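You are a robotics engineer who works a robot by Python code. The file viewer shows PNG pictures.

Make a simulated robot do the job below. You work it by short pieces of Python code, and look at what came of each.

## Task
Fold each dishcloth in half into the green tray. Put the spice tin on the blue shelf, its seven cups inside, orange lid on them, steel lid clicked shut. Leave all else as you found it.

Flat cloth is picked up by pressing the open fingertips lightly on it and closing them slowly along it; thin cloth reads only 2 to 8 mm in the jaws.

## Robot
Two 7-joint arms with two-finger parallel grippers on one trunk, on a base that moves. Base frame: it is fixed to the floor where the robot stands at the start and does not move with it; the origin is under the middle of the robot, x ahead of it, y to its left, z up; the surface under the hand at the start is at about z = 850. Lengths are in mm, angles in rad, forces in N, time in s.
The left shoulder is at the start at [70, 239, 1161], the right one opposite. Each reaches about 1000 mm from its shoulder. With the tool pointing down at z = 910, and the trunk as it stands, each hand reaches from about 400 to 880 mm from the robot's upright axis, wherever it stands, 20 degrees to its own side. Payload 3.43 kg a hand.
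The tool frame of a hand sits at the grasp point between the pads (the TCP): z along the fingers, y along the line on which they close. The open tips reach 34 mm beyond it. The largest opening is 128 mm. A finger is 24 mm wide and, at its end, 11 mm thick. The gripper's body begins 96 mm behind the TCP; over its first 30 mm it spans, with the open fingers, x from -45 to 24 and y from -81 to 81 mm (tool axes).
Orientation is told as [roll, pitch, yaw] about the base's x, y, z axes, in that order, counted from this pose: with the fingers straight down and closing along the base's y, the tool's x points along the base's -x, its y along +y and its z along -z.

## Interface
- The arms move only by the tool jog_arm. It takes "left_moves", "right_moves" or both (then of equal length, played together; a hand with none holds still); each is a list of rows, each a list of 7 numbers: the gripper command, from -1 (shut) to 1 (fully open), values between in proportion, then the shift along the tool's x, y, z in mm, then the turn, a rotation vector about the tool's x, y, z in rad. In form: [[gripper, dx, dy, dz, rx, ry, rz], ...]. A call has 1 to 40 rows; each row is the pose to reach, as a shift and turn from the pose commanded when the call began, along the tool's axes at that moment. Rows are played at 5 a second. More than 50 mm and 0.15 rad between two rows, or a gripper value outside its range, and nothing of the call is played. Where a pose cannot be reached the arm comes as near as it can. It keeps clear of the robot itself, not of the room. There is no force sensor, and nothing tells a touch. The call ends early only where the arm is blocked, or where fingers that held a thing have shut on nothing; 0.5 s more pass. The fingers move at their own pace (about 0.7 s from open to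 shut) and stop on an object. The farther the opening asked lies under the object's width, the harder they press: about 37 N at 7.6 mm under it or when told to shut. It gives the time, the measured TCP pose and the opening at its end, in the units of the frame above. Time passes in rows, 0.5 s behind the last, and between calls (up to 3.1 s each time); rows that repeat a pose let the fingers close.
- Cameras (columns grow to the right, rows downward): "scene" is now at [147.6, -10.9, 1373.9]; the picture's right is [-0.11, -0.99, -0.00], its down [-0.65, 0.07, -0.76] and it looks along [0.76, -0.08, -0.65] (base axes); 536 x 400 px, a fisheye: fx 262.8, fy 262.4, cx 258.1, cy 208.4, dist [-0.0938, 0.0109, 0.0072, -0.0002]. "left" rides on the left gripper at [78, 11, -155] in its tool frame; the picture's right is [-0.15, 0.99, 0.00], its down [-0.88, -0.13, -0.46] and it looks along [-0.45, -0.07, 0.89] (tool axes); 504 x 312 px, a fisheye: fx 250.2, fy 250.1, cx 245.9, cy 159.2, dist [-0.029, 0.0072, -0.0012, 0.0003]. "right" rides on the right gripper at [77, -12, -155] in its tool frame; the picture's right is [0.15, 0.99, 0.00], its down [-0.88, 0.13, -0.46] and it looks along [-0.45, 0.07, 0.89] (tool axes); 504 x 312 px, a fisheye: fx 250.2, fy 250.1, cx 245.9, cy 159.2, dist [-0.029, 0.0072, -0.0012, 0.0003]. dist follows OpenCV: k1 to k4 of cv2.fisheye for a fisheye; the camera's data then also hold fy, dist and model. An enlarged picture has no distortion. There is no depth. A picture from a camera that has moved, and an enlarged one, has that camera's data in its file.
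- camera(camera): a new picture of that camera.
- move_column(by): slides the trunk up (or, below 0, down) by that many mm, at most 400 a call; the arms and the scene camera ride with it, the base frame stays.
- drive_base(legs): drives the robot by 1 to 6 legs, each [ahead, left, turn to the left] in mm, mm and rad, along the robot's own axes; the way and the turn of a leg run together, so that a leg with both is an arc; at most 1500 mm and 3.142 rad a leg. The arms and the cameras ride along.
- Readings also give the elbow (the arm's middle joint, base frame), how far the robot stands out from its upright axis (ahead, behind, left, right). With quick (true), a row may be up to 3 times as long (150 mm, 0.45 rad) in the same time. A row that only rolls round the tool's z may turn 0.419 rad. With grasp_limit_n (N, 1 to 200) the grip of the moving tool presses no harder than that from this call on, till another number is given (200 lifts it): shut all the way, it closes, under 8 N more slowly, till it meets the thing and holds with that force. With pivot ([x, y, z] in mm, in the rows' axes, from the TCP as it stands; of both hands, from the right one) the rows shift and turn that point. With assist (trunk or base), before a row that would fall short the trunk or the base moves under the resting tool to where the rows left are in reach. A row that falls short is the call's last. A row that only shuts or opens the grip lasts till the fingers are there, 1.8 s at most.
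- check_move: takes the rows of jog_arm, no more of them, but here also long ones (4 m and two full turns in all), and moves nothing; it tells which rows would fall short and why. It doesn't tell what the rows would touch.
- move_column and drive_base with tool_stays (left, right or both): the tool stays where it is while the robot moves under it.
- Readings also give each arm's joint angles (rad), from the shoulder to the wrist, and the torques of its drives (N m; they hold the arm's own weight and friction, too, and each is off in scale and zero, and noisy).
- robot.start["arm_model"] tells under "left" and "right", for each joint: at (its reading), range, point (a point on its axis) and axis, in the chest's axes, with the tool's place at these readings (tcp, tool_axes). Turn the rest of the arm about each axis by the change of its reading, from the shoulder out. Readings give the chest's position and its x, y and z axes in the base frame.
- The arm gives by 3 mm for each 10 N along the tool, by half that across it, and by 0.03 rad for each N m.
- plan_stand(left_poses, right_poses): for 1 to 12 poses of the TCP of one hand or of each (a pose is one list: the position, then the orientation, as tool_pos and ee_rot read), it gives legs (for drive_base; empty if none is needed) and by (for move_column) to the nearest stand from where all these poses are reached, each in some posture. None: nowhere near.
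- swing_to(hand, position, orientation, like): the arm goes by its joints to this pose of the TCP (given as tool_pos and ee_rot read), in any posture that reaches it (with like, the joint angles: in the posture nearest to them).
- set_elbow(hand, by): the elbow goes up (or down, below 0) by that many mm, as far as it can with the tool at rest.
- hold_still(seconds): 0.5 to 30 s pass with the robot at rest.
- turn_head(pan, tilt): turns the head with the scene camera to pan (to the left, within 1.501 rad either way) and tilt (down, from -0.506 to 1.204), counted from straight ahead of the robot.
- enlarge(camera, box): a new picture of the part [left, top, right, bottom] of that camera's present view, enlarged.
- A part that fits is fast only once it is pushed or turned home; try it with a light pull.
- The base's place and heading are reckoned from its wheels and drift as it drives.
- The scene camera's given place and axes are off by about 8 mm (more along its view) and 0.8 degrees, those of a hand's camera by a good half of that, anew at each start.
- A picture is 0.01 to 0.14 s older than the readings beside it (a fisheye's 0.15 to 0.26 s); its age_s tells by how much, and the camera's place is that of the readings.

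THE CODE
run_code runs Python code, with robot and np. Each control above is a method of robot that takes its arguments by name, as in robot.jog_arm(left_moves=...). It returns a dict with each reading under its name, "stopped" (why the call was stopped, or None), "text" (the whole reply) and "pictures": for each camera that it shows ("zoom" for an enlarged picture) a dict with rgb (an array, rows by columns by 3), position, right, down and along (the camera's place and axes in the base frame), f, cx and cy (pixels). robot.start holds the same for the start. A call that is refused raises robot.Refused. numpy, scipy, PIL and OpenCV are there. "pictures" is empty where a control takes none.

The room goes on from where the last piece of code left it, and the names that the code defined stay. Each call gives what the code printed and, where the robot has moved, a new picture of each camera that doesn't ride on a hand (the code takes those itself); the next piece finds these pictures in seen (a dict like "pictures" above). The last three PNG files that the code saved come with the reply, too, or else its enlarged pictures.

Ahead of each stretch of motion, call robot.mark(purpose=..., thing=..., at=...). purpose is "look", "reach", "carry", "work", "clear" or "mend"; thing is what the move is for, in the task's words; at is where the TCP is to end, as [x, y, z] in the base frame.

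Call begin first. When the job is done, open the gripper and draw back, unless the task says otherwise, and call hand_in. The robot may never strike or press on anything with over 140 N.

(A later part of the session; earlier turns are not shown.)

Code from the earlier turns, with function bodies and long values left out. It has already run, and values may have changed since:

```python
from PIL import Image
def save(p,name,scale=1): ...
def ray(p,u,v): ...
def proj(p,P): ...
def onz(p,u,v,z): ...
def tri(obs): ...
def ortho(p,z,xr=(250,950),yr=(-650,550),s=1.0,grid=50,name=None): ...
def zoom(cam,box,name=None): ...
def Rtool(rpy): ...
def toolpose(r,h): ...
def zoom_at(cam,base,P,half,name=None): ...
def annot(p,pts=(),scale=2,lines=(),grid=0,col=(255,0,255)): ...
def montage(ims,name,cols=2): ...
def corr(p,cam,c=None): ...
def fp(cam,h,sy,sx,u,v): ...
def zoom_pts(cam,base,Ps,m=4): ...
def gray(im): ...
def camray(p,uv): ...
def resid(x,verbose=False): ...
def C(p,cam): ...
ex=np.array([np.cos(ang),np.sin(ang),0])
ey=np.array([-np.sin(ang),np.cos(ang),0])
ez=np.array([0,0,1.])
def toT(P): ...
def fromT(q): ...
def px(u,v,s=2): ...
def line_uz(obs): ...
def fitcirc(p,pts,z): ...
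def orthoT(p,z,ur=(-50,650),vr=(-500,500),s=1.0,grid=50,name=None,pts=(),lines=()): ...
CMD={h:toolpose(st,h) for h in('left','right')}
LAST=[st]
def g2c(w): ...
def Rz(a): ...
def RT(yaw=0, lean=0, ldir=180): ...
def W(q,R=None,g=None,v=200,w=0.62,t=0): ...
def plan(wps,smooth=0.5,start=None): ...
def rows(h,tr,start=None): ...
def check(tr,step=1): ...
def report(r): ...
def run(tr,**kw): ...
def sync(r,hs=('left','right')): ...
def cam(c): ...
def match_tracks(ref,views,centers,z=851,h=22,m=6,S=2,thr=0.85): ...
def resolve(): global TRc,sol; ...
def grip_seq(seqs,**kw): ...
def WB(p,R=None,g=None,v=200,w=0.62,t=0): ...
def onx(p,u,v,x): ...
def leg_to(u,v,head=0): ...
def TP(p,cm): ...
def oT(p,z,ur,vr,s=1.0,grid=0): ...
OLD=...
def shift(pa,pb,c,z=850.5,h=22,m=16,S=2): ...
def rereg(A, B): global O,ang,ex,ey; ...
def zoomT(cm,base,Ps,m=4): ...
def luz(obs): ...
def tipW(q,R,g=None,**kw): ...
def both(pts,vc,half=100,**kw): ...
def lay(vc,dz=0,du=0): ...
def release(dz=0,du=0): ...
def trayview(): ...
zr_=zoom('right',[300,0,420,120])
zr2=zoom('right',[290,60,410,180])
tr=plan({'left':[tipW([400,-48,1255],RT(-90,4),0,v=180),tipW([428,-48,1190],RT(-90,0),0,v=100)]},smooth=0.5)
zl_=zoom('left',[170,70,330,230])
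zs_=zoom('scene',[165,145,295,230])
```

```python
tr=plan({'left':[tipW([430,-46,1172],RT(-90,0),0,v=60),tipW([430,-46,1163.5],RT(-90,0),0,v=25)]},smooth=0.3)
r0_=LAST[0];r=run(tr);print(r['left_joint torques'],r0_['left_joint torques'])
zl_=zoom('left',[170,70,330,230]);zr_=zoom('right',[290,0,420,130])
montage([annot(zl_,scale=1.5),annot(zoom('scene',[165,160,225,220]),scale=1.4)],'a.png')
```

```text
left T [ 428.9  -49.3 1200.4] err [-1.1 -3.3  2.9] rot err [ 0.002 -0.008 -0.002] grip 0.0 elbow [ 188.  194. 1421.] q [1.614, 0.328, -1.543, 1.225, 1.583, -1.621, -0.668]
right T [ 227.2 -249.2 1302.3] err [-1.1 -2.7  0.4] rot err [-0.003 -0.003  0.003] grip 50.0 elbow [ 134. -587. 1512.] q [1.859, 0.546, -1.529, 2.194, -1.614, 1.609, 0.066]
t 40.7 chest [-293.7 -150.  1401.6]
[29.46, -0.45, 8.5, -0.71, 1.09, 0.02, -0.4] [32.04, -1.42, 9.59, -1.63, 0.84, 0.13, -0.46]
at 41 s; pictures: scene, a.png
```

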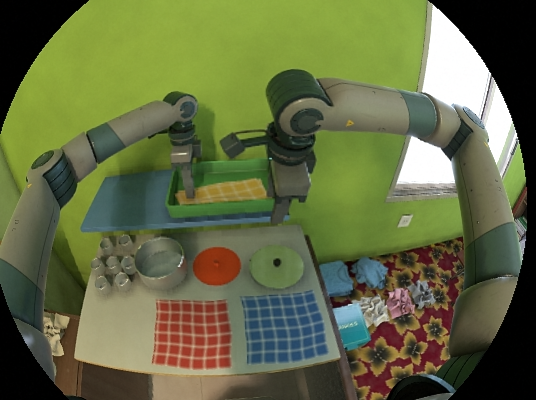

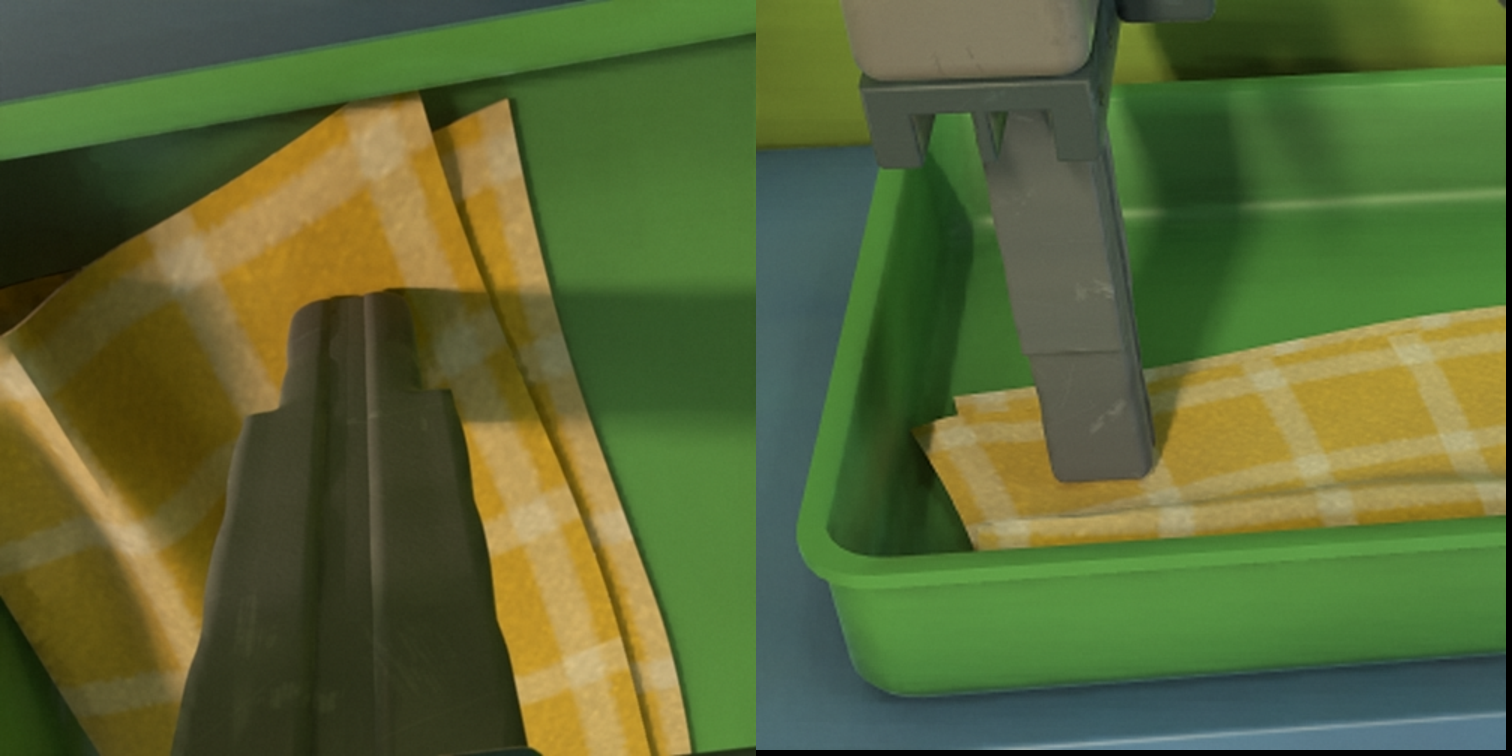

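```python
tr=plan({'left':[tipW([448,-50,1164.2],RT(-90,0),0,v=25)]},smooth=0.3)
r=run(tr)
zl_=zoom('left',[130,60,330,230]);zs_=zoom('scene',[165,145,295,230])
montage([annot(zl_,scale=1.5),annot(zs_,scale=1.4),Image.fromarray(oT(TP(zl_,'left'),1165,(300,570),(-310,30),s=2.1,grid=25)),Image.fromarray(oT(TP(zs_,'scene'),1165,(300,570),(-310,30),s=2.1,grid=25))],'a.png')
```

```text
left T [ 446.7  -52.8 1200.5] err [-1.3 -2.8  2.3] rot err [ 0.005 -0.007 -0.002] grip 0.0 elbow [ 192.  176. 1420.] q [1.613, 0.284, -1.539, 1.122, 1.58, -1.627, -0.73]
right T [ 227.5 -249.2 1302.1] err [-0.9 -2.7  0.2] rot err [-0.003 -0.003  0.003] grip 50.0 elbow [ 134. -587. 1512.] q [1.859, 0.546, -1.529, 2.194, -1.614, 1.609, 0.065]
t 42.3 chest [-293.7 -150.1 1401.5]
at 42 s; pictures: scene, a.png
```

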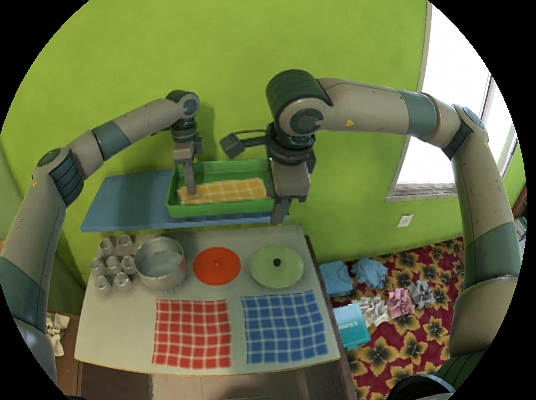

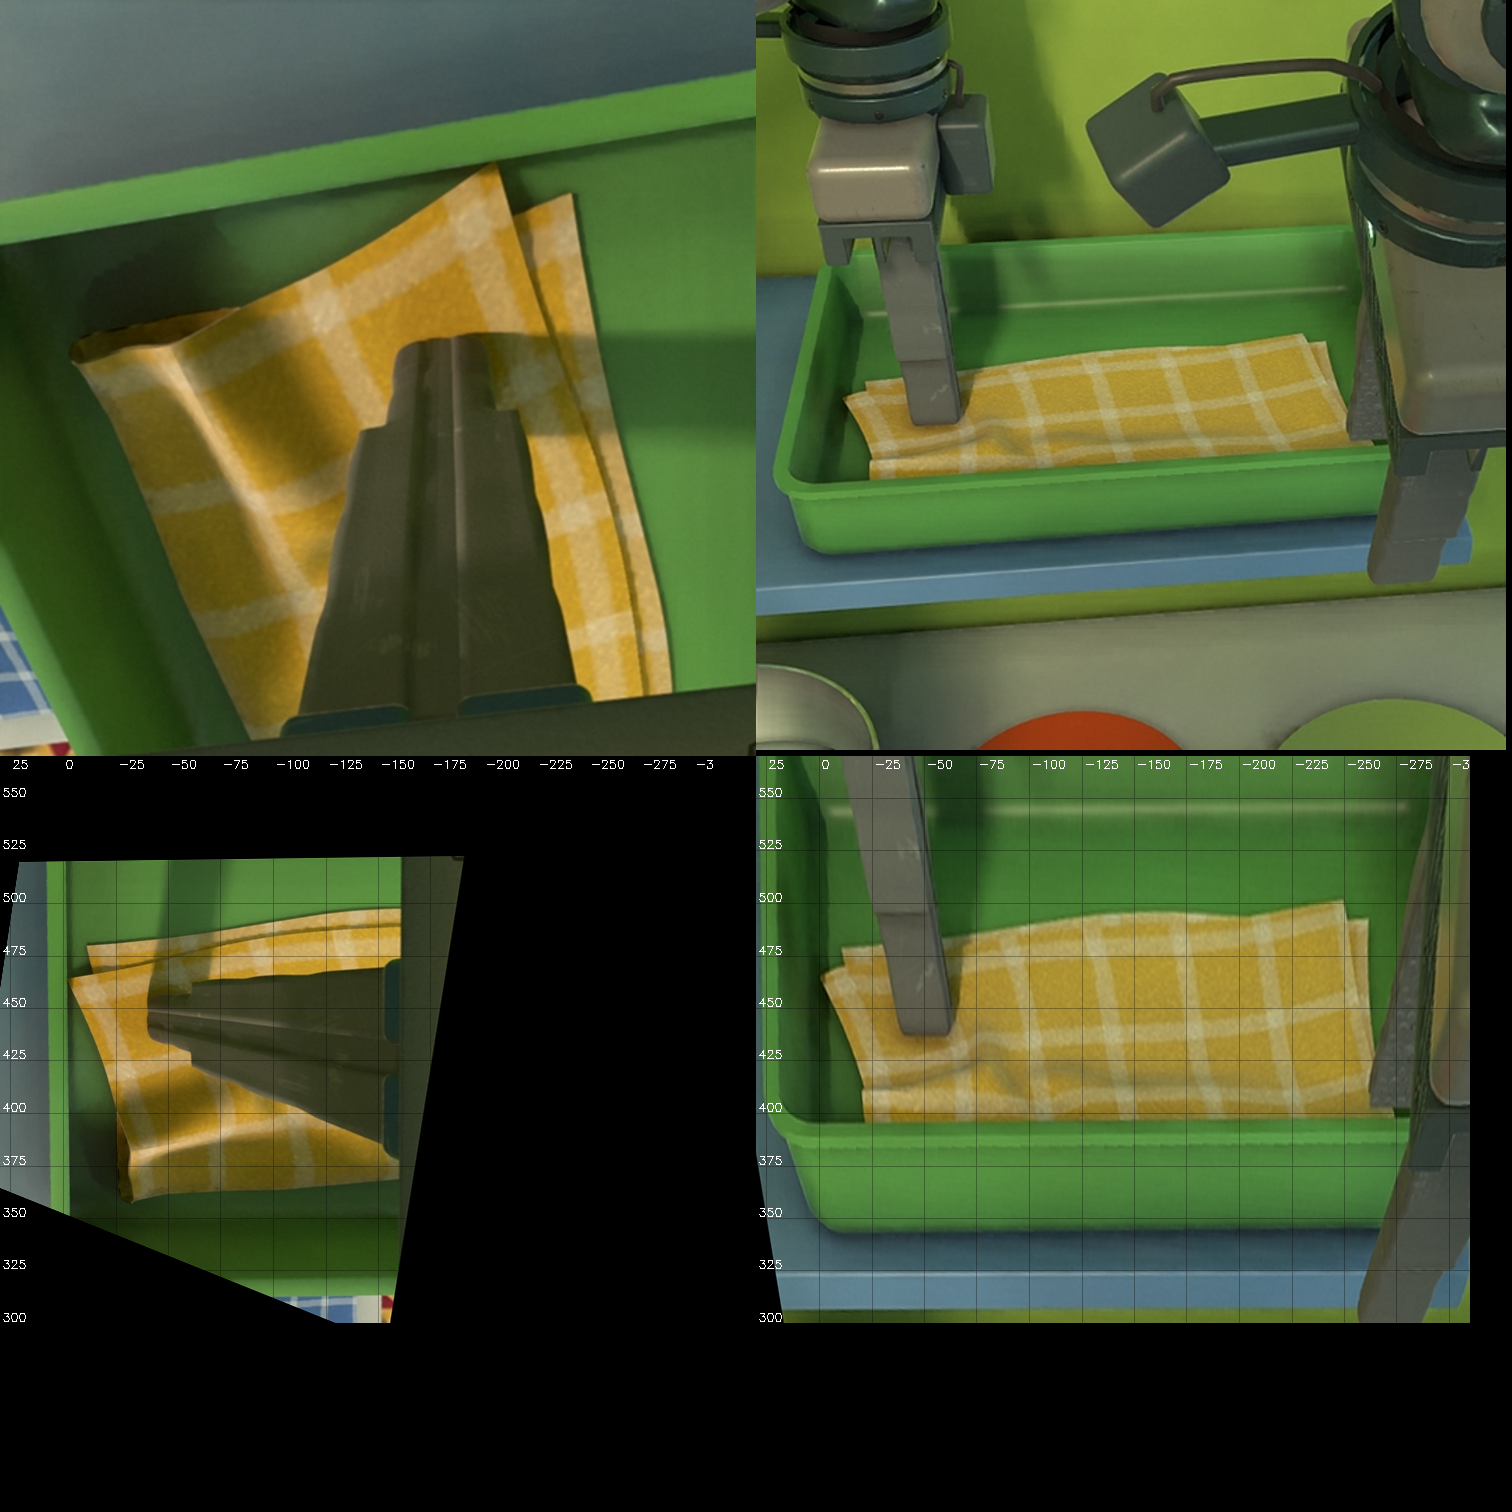

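```python
tr=plan({'left':[tipW([462,-53,1164.2],RT(-90,0),0,v=25)]},smooth=0.3)
r=run(tr)
for h in CMD: CMD[h]=(CMD[h][0]-1.0*ex-2.8*ey+0.5*ez,CMD[h][1])
RC=RT(-90)
cR=-3
tr=plan({'left':[tipW([458,-55,1245],RC,0,v=130),tipW([230,20,1255],RC,50,v=220),W([153,cR+100,1050],RC,50,v=220),W([153,cR+100,915],RC,v=160)],
         'right':[W([215,-249,1300],RT(-90,15),50),W([170,-195,1280],RC,50),W([146,cR-100,1050],RC,50),W([146,cR-100,915],RC)]},smooth=0.5)
check(tr)
robot.mark(purpose='reach',thing='red dishcloth',at=fromT([153,cR+100,884]).tolist())
r=run(tr)
lz=zoom('left',[115,80,385,250]);rz=zoom('right',[115,0,410,240]);zs_=zoom('scene',[165,145,295,230])
for c in[(105,40),(195,40),(150,0),(105,-60),(195,-60)]: print(c,shift(OLD['R'],TP(lz,'left'),c,m=8),shift(OLD['R'],TP(rz,'right'),c,m=8))
montage([annot(lz,scale=1.4),annot(rz,scale=1.4),annot(zs_,scale=1.35),Image.fromarray(oT(TP(zs_,'scene'),1165,(300,570),(-310,30),s=2.1,grid=25))],'a.png')
```

```text
left T [ 460.5  -56.  1200.4] err [-1.5 -3.   2.2] rot err [ 0.005 -0.007 -0.002] grip 0.0 elbow [ 194.  160. 1420.] q [1.611, 0.248, -1.538, 1.037, 1.573, -1.628, -0.778]
right T [ 227.5 -249.3 1302.1] err [-0.9 -2.8  0.2] rot err [-0.003 -0.003  0.003] grip 50.0 elbow [ 134. -587. 1512.] q [1.859, 0.546, -1.529, 2.194, -1.614, 1.609, 0.065]
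t 43.6 chest [-293.7 -150.2 1401.5]
every row is in reach
left T [153.4  98.5 914.7] err [ 0.4  1.5 -0.3] rot err [ 0.003  0.001 -0.004] grip 50.0 elbow [  43.  396. 1270.] q [1.136, 0.873, -1.765, 2.075, 1.047, -1.269, -0.257]
right T [ 146.4 -101.4  914.5] err [ 0.4  1.6 -0.5] rot err [ 0.002 -0.001  0.001] grip 50.0 elbow [ 173. -422. 1259.] q [1.257, 0.145, -1.908, 1.798, -1.981, 1.286, 0.19]
t 49.1 chest [-294.3 -147.8 1401.4]
(105, 40) (array([ 1.631, -0.225]), np.float32(0.56240076)) (array([-0.302, -1.898]), np.float32(0.8614516))
(195, 40) (array([-0.709,  0.07 ]), np.float32(0.59795254)) (array([-0.26 , -1.726]), np.float32(0.98022646))
(150, 0) (array([0.485, 0.028]), np.float32(0.9974414)) (array([-0.21 , -1.665]), np.float32(0.9922817))
(105, -60) None (array([-0.491, -1.615]), np.float32(0.99565643))
(195, -60) None (array([-0.273, -1.67 ]), np.float32(0.9896671))
at 49 s; pictures: scene, a.png
```

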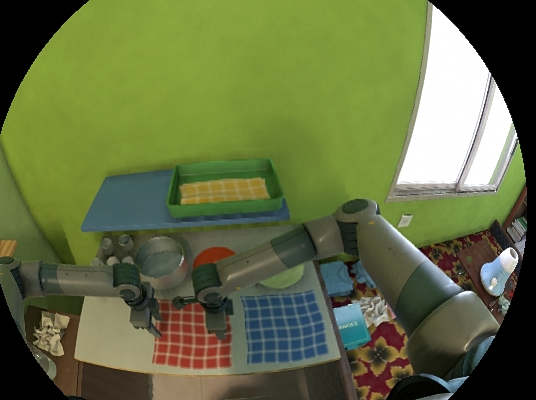

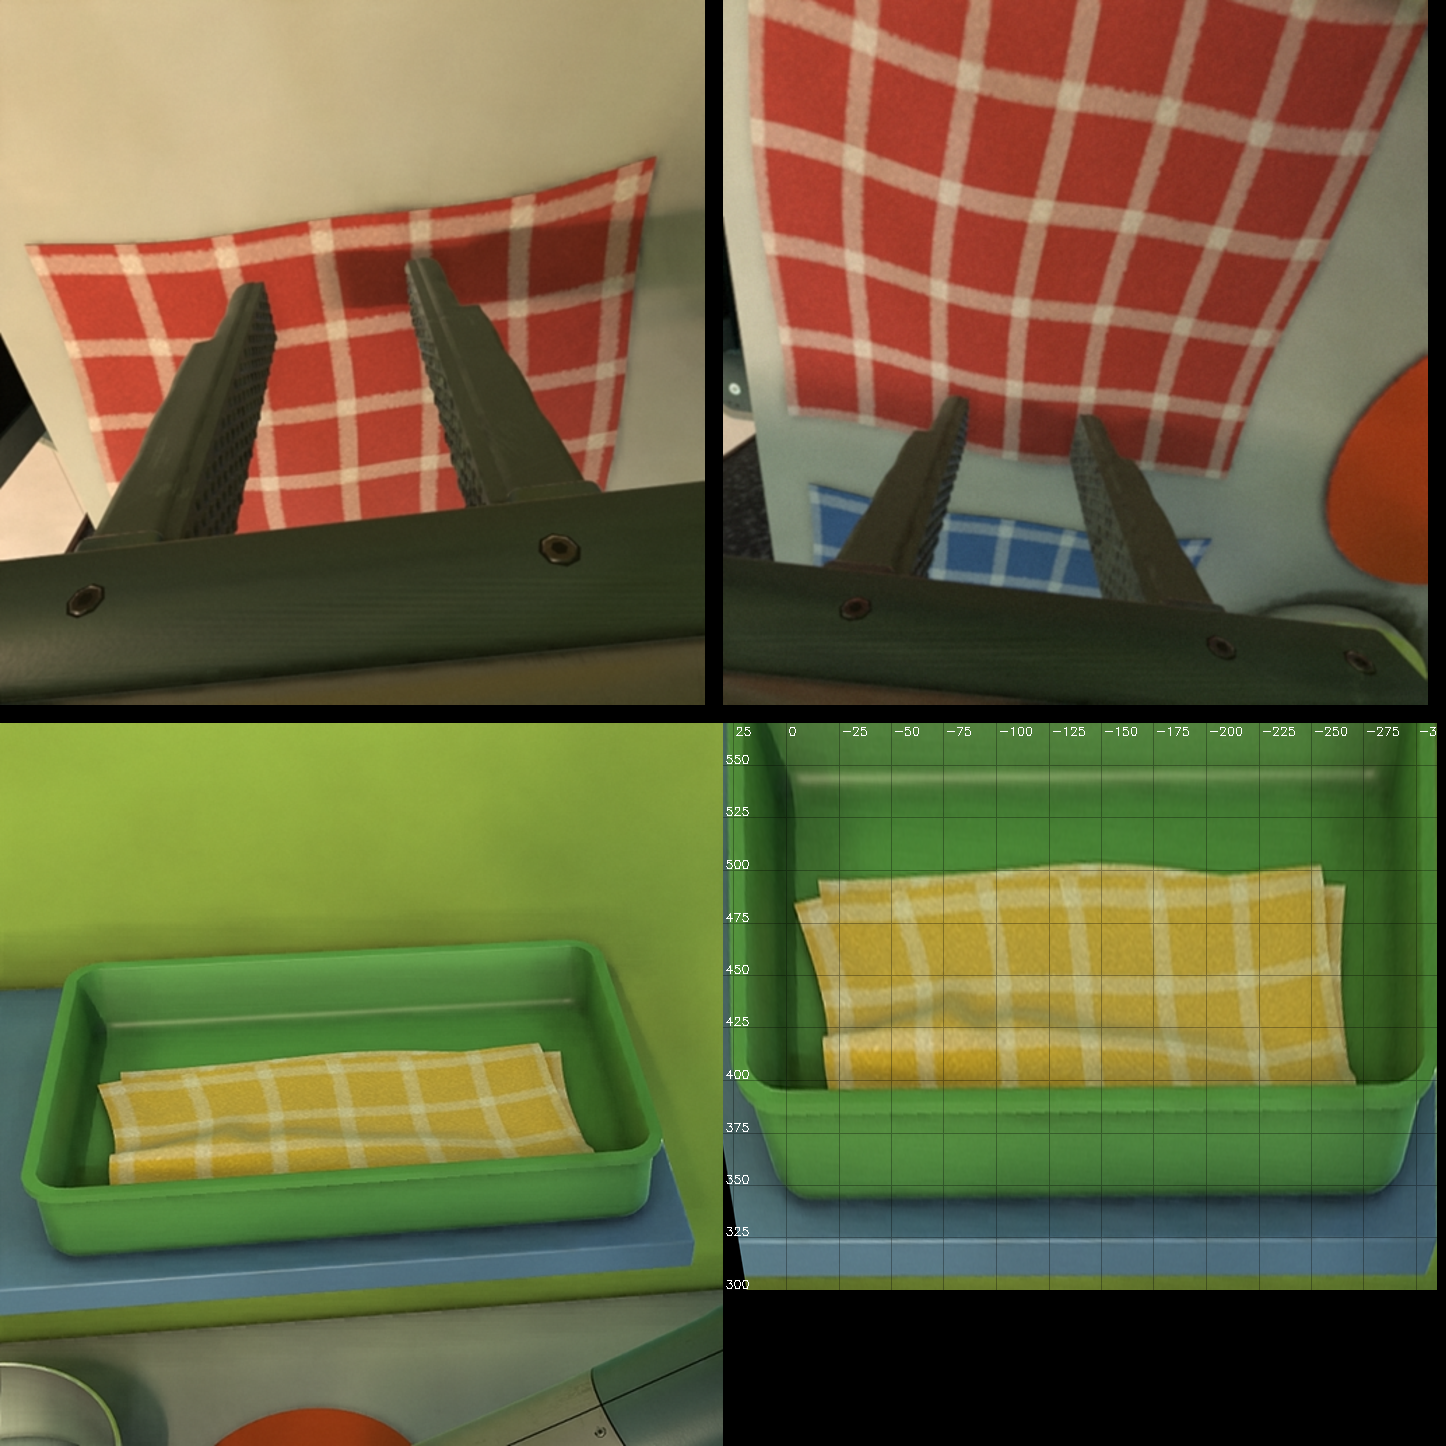

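```python
def pinch(c,thing):
    tr=plan({'left':[W([152.5,c+99,890],v=80),W([152.5,c+99,883.2],v=25)],
             'right':[W([145.5,c-101,890],v=80),W([145.5,c-101,883.4],v=25)]},smooth=0.3)
    for h in tr:
        p,R,_=tr[h][-1];tr[h]=[(a,b,50.) for a,b,_ in tr[h]]+[(p,R,50.)]
    r=run(tr)
    robot.mark(purpose='work',thing=thing,at=CMD['left'][0].tolist())
    sq=[44,38,32,26,20,13,6,0,0]
    r=grip_seq({'left':sq,'right':sq})
    a=zoom('left',[110,50,390,250]);b=zoom('right',[110,20,390,250]);montage([annot(a,scale=1.3),annot(b,scale=1.3)],'a.png')
pinch(cR,'red dishcloth')
```

```text
left T [153.7  97.4 885.7] err [1.2 1.4 2.5] rot err [ 0.003 -0.003 -0.002] grip 50.0 elbow [  44.  388. 1257.] q [1.103, 0.846, -1.796, 2.016, 1.007, -1.22, -0.258]
right T [ 146.1 -102.6  885.4] err [0.6 1.4 2. ] rot err [ 0.001 -0.003  0.001] grip 50.0 elbow [ 168. -418. 1245.] q [1.222, 0.133, -1.944, 1.744, -2.012, 1.243, 0.173]
t 50.3 chest [-295.4 -148.1 1401.7]
left T [153.9  97.1 885.7] err [1.4 1.1 2.5] rot err [-0.001 -0.003 -0.002] grip 8.6 elbow [  44.  389. 1257.] q [1.103, 0.848, -1.794, 2.018, 1.005, -1.216, -0.258]
right T [ 146.3 -102.   885.7] err [0.8 2.  2.3] rot err [0.001 0.002 0.003] grip 6.1 elbow [ 168. -418. 1245.] q [1.223, 0.133, -1.943, 1.742, -2.007, 1.243, 0.169]
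t 58.1 chest [-295.6 -148.1 1401.5]
at 58 s; pictures: scene, a.png
```

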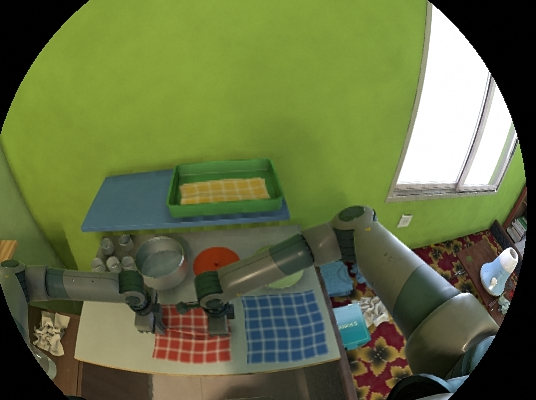

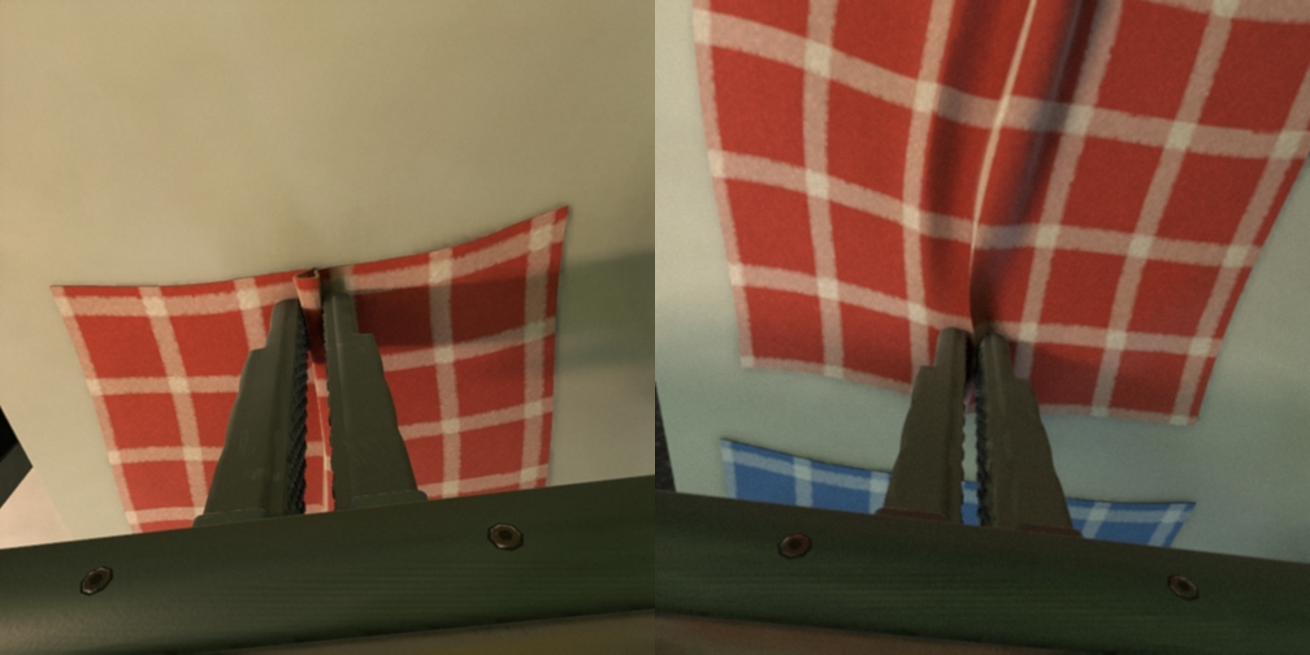

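```python
def lift(c,vc,thing):
    tr=plan({'left':[W([152.5,c+99,990],v=110),W([165,0.8*c+0.2*vc+99,1090],v=170)],
             'right':[W([146.5,c-101,990],v=110),W([165,0.8*c+0.2*vc-101,1090],v=170)]},smooth=0.5)
    robot.mark(purpose='carry',thing=thing,at=tr['left'][-1][0].tolist())
    r=run(tr)
    a=zoom('left',[180,70,330,220]);b=zoom('right',[180,0,340,200]);s_=cam('scene');m=(CMD['left'][0]+CMD['right'][0])/2
    c_=zoom_pts('scene',s_,[m+ey*150,m-ey*150,m-ez*180+ey*150,m-ez*180-ey*150])
    montage([annot(a,scale=1.3),annot(b,scale=1.3)],'a.png');save(c_,'b.png',2);return c_
hz=lift(cR,-150,'red dishcloth')
```

```text
left T [ 165.9   67.8 1089.8] err [ 0.9  1.2 -0.2] rot err [-0.003 -0.001 -0.002] grip 8.6 elbow [  73.  393. 1357.] q [1.429, 0.864, -1.627, 2.255, 1.391, -1.501, -0.169]
right T [ 166.  -131.9 1089.9] err [ 1.   1.5 -0.1] rot err [0.002 0.004 0.003] grip 2.2 elbow [ 191. -467. 1379.] q [1.531, 0.25, -1.733, 2.0, -1.681, 1.429, 0.183]
t 60.8 chest [-294.  -148.  1400.7]
at 61 s; pictures: scene, a.png, b.png
```

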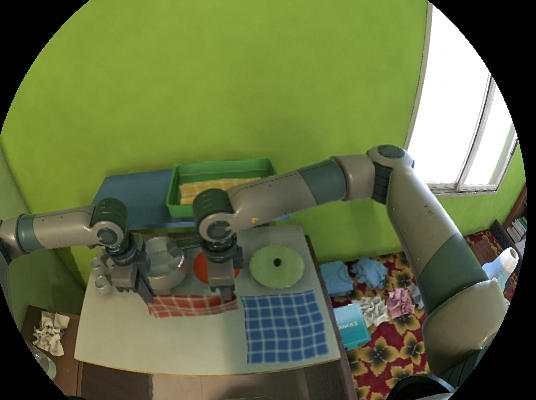

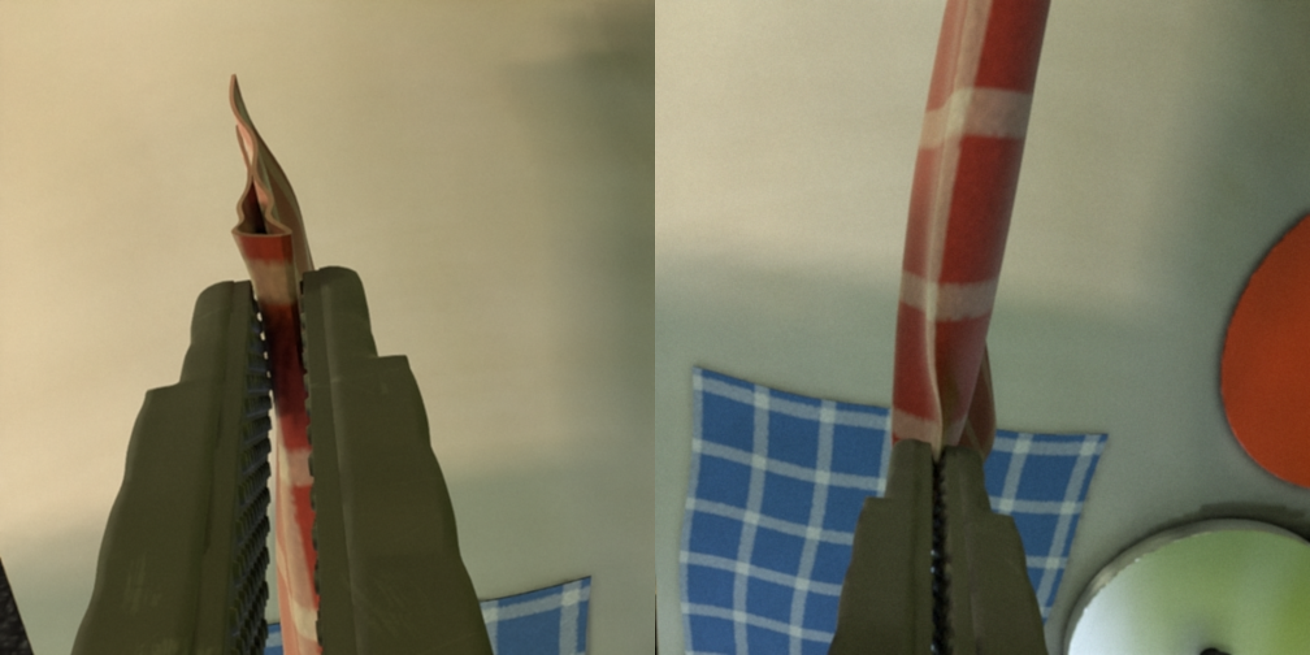

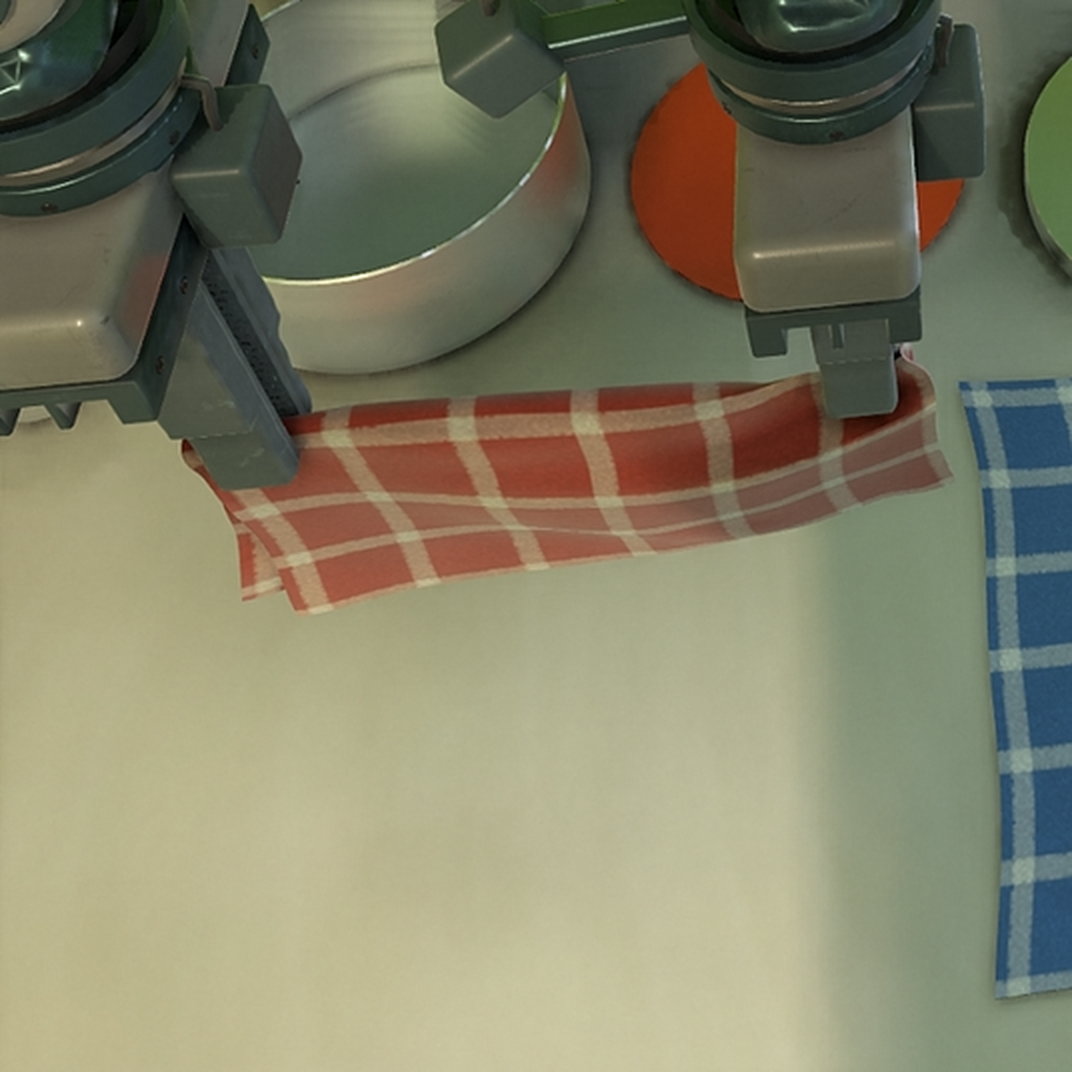

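```python
pts=[(200,1270,3,None,dict(v=200)),(300,1345,10,None,dict(v=170)),(500,1345,28,None,dict(v=170)),(525,1328,28,None,dict(v=90)),(527,1290,28,None,dict(v=70)),
     (502,1271,28,None,dict(v=60)),(455,1226,28,None,dict(v=70)),(418,1190,28,None,dict(v=60))]
tr=plan(both(pts,-148),smooth=0.4)
print(len(tr['left']));check(tr)
robot.mark(purpose='work',thing='red dishcloth',at=tr['left'][-1][0].tolist())
r=run(tr)
def layview():
    zl_=zoom('left',[190,60,345,240]);zr_=zoom('right',[190,0,370,180]);zs_=zoom('scene',[170,150,295,225])
    montage([annot(zl_,scale=1.4),annot(zr_,scale=1.4)]+[Image.fromarray(oT(TP(p,c),1167,(330,570),(-310,30),s=2,grid=25)) for p,c in((zl_,'left'),(zs_,'scene'))],'a.png')
layview()
```

```text
34
every row is in reach
left T [ 402.2  -47.7 1220.1] err [0.2 0.3 0.1] rot err [0.003 0.001 0.001] grip 8.3 elbow [ 162.  268. 1425.] q [1.632, 0.508, -1.574, 1.798, 1.152, -1.456, -0.25]
right T [ 402.  -247.6 1220.2] err [-0.   0.4  0.2] rot err [ 0.004 -0.002  0.005] grip 2.2 elbow [ 159. -562. 1449.] q [1.696, 0.485, -1.667, 1.787, -1.95, 1.379, -0.225]
t 69.9 chest [-293.  -149.6 1401.6]
at 70 s; pictures: scene, a.png
```

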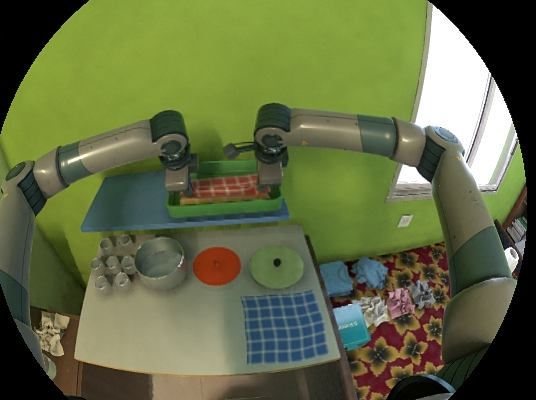

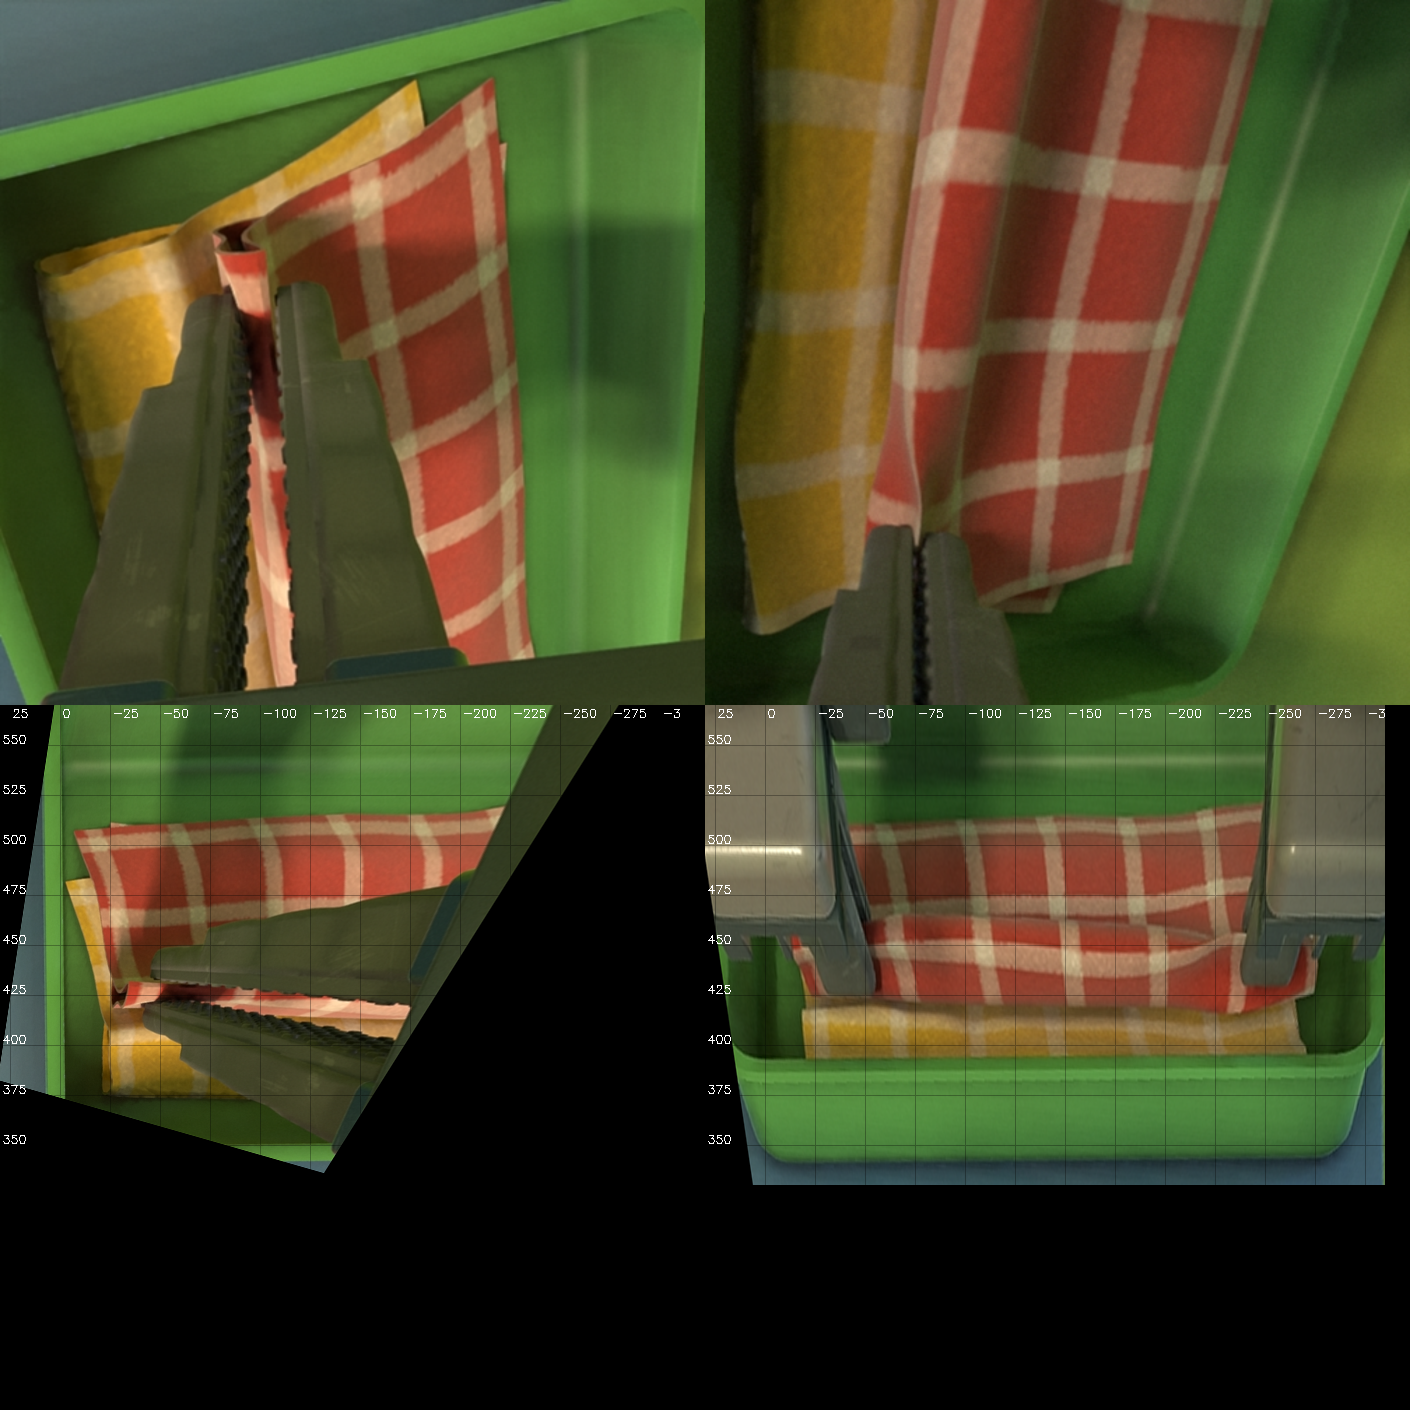

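```python
zr_=zoom('right',[215,80,335,190]);zl_=zoom('left',[215,70,325,170]);zs_=zoom('scene',[235,165,290,215])
montage([annot(zr_,scale=1.4),annot(zs_,scale=1.35),Image.fromarray(oT(TP(zr_,'right'),1166,(350,570),(-310,-100),s=3,grid=25)),annot(zl_,scale=1.4)],'a.png')
```

```text
at 70 s; pictures: a.png
```

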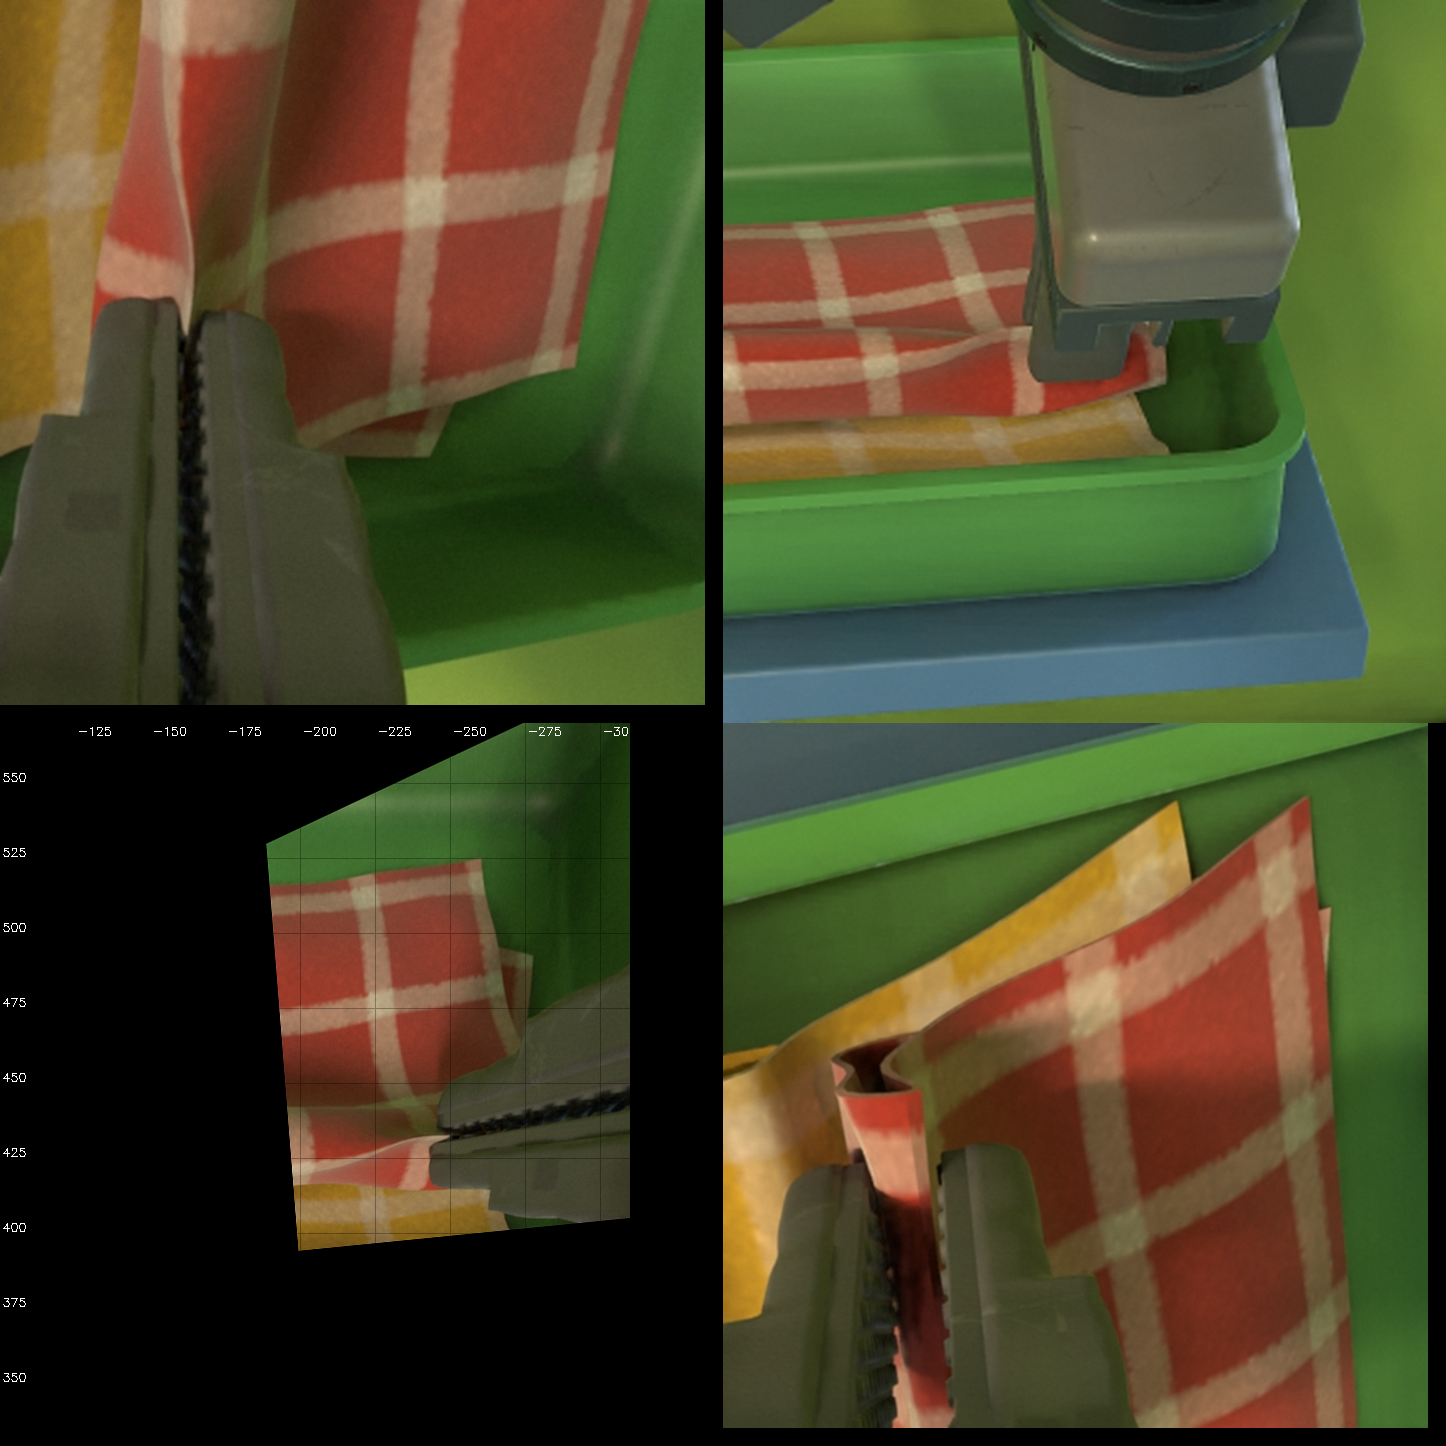

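```python
tr=plan({'left':[tipW([404,-48,1194],RT(-90,33),v=20)],'right':[tipW([396,-248,1194],RT(-90,33),v=20)]},smooth=0.4)
robot.mark(purpose='work',thing='red dishcloth',at=tr['left'][-1][0].tolist())
r=run(tr)
def layview2(z=1166):
    zr_=zoom('right',[205,30,365,190]);zl_=zoom('left',[205,60,345,200]);zs_=zoom('scene',[170,150,295,225])
    montage([annot(zl_,scale=1.4),annot(zr_,scale=1.4),Image.fromarray(oT(TP(zl_,'left'),z,(350,570),(-190,20),s=3,grid=25)),Image.fromarray(oT(TP(zr_,'right'),z,(350,570),(-310,-100),s=3,grid=25))],'a.png')
    save(zs_,'b.png',1.6)
layview2()
```

```text
left T [ 385.8  -47.6 1222.8] err [0.3 0.4 0.3] rot err [ 0.001  0.002 -0.001] grip 8.3 elbow [ 157.  277. 1423.] q [1.628, 0.536, -1.585, 1.915, 1.051, -1.468, -0.154]
right T [ 378.1 -247.6 1222. ] err [ 0.6  0.4 -0.5] rot err [0.004 0.004 0.004] grip 2.2 elbow [ 154. -573. 1448.] q [1.698, 0.513, -1.679, 1.927, -2.056, 1.405, -0.103]
t 71.9 chest [-293.4 -149.6 1401.6]
at 72 s; pictures: scene, a.png, b.png
```

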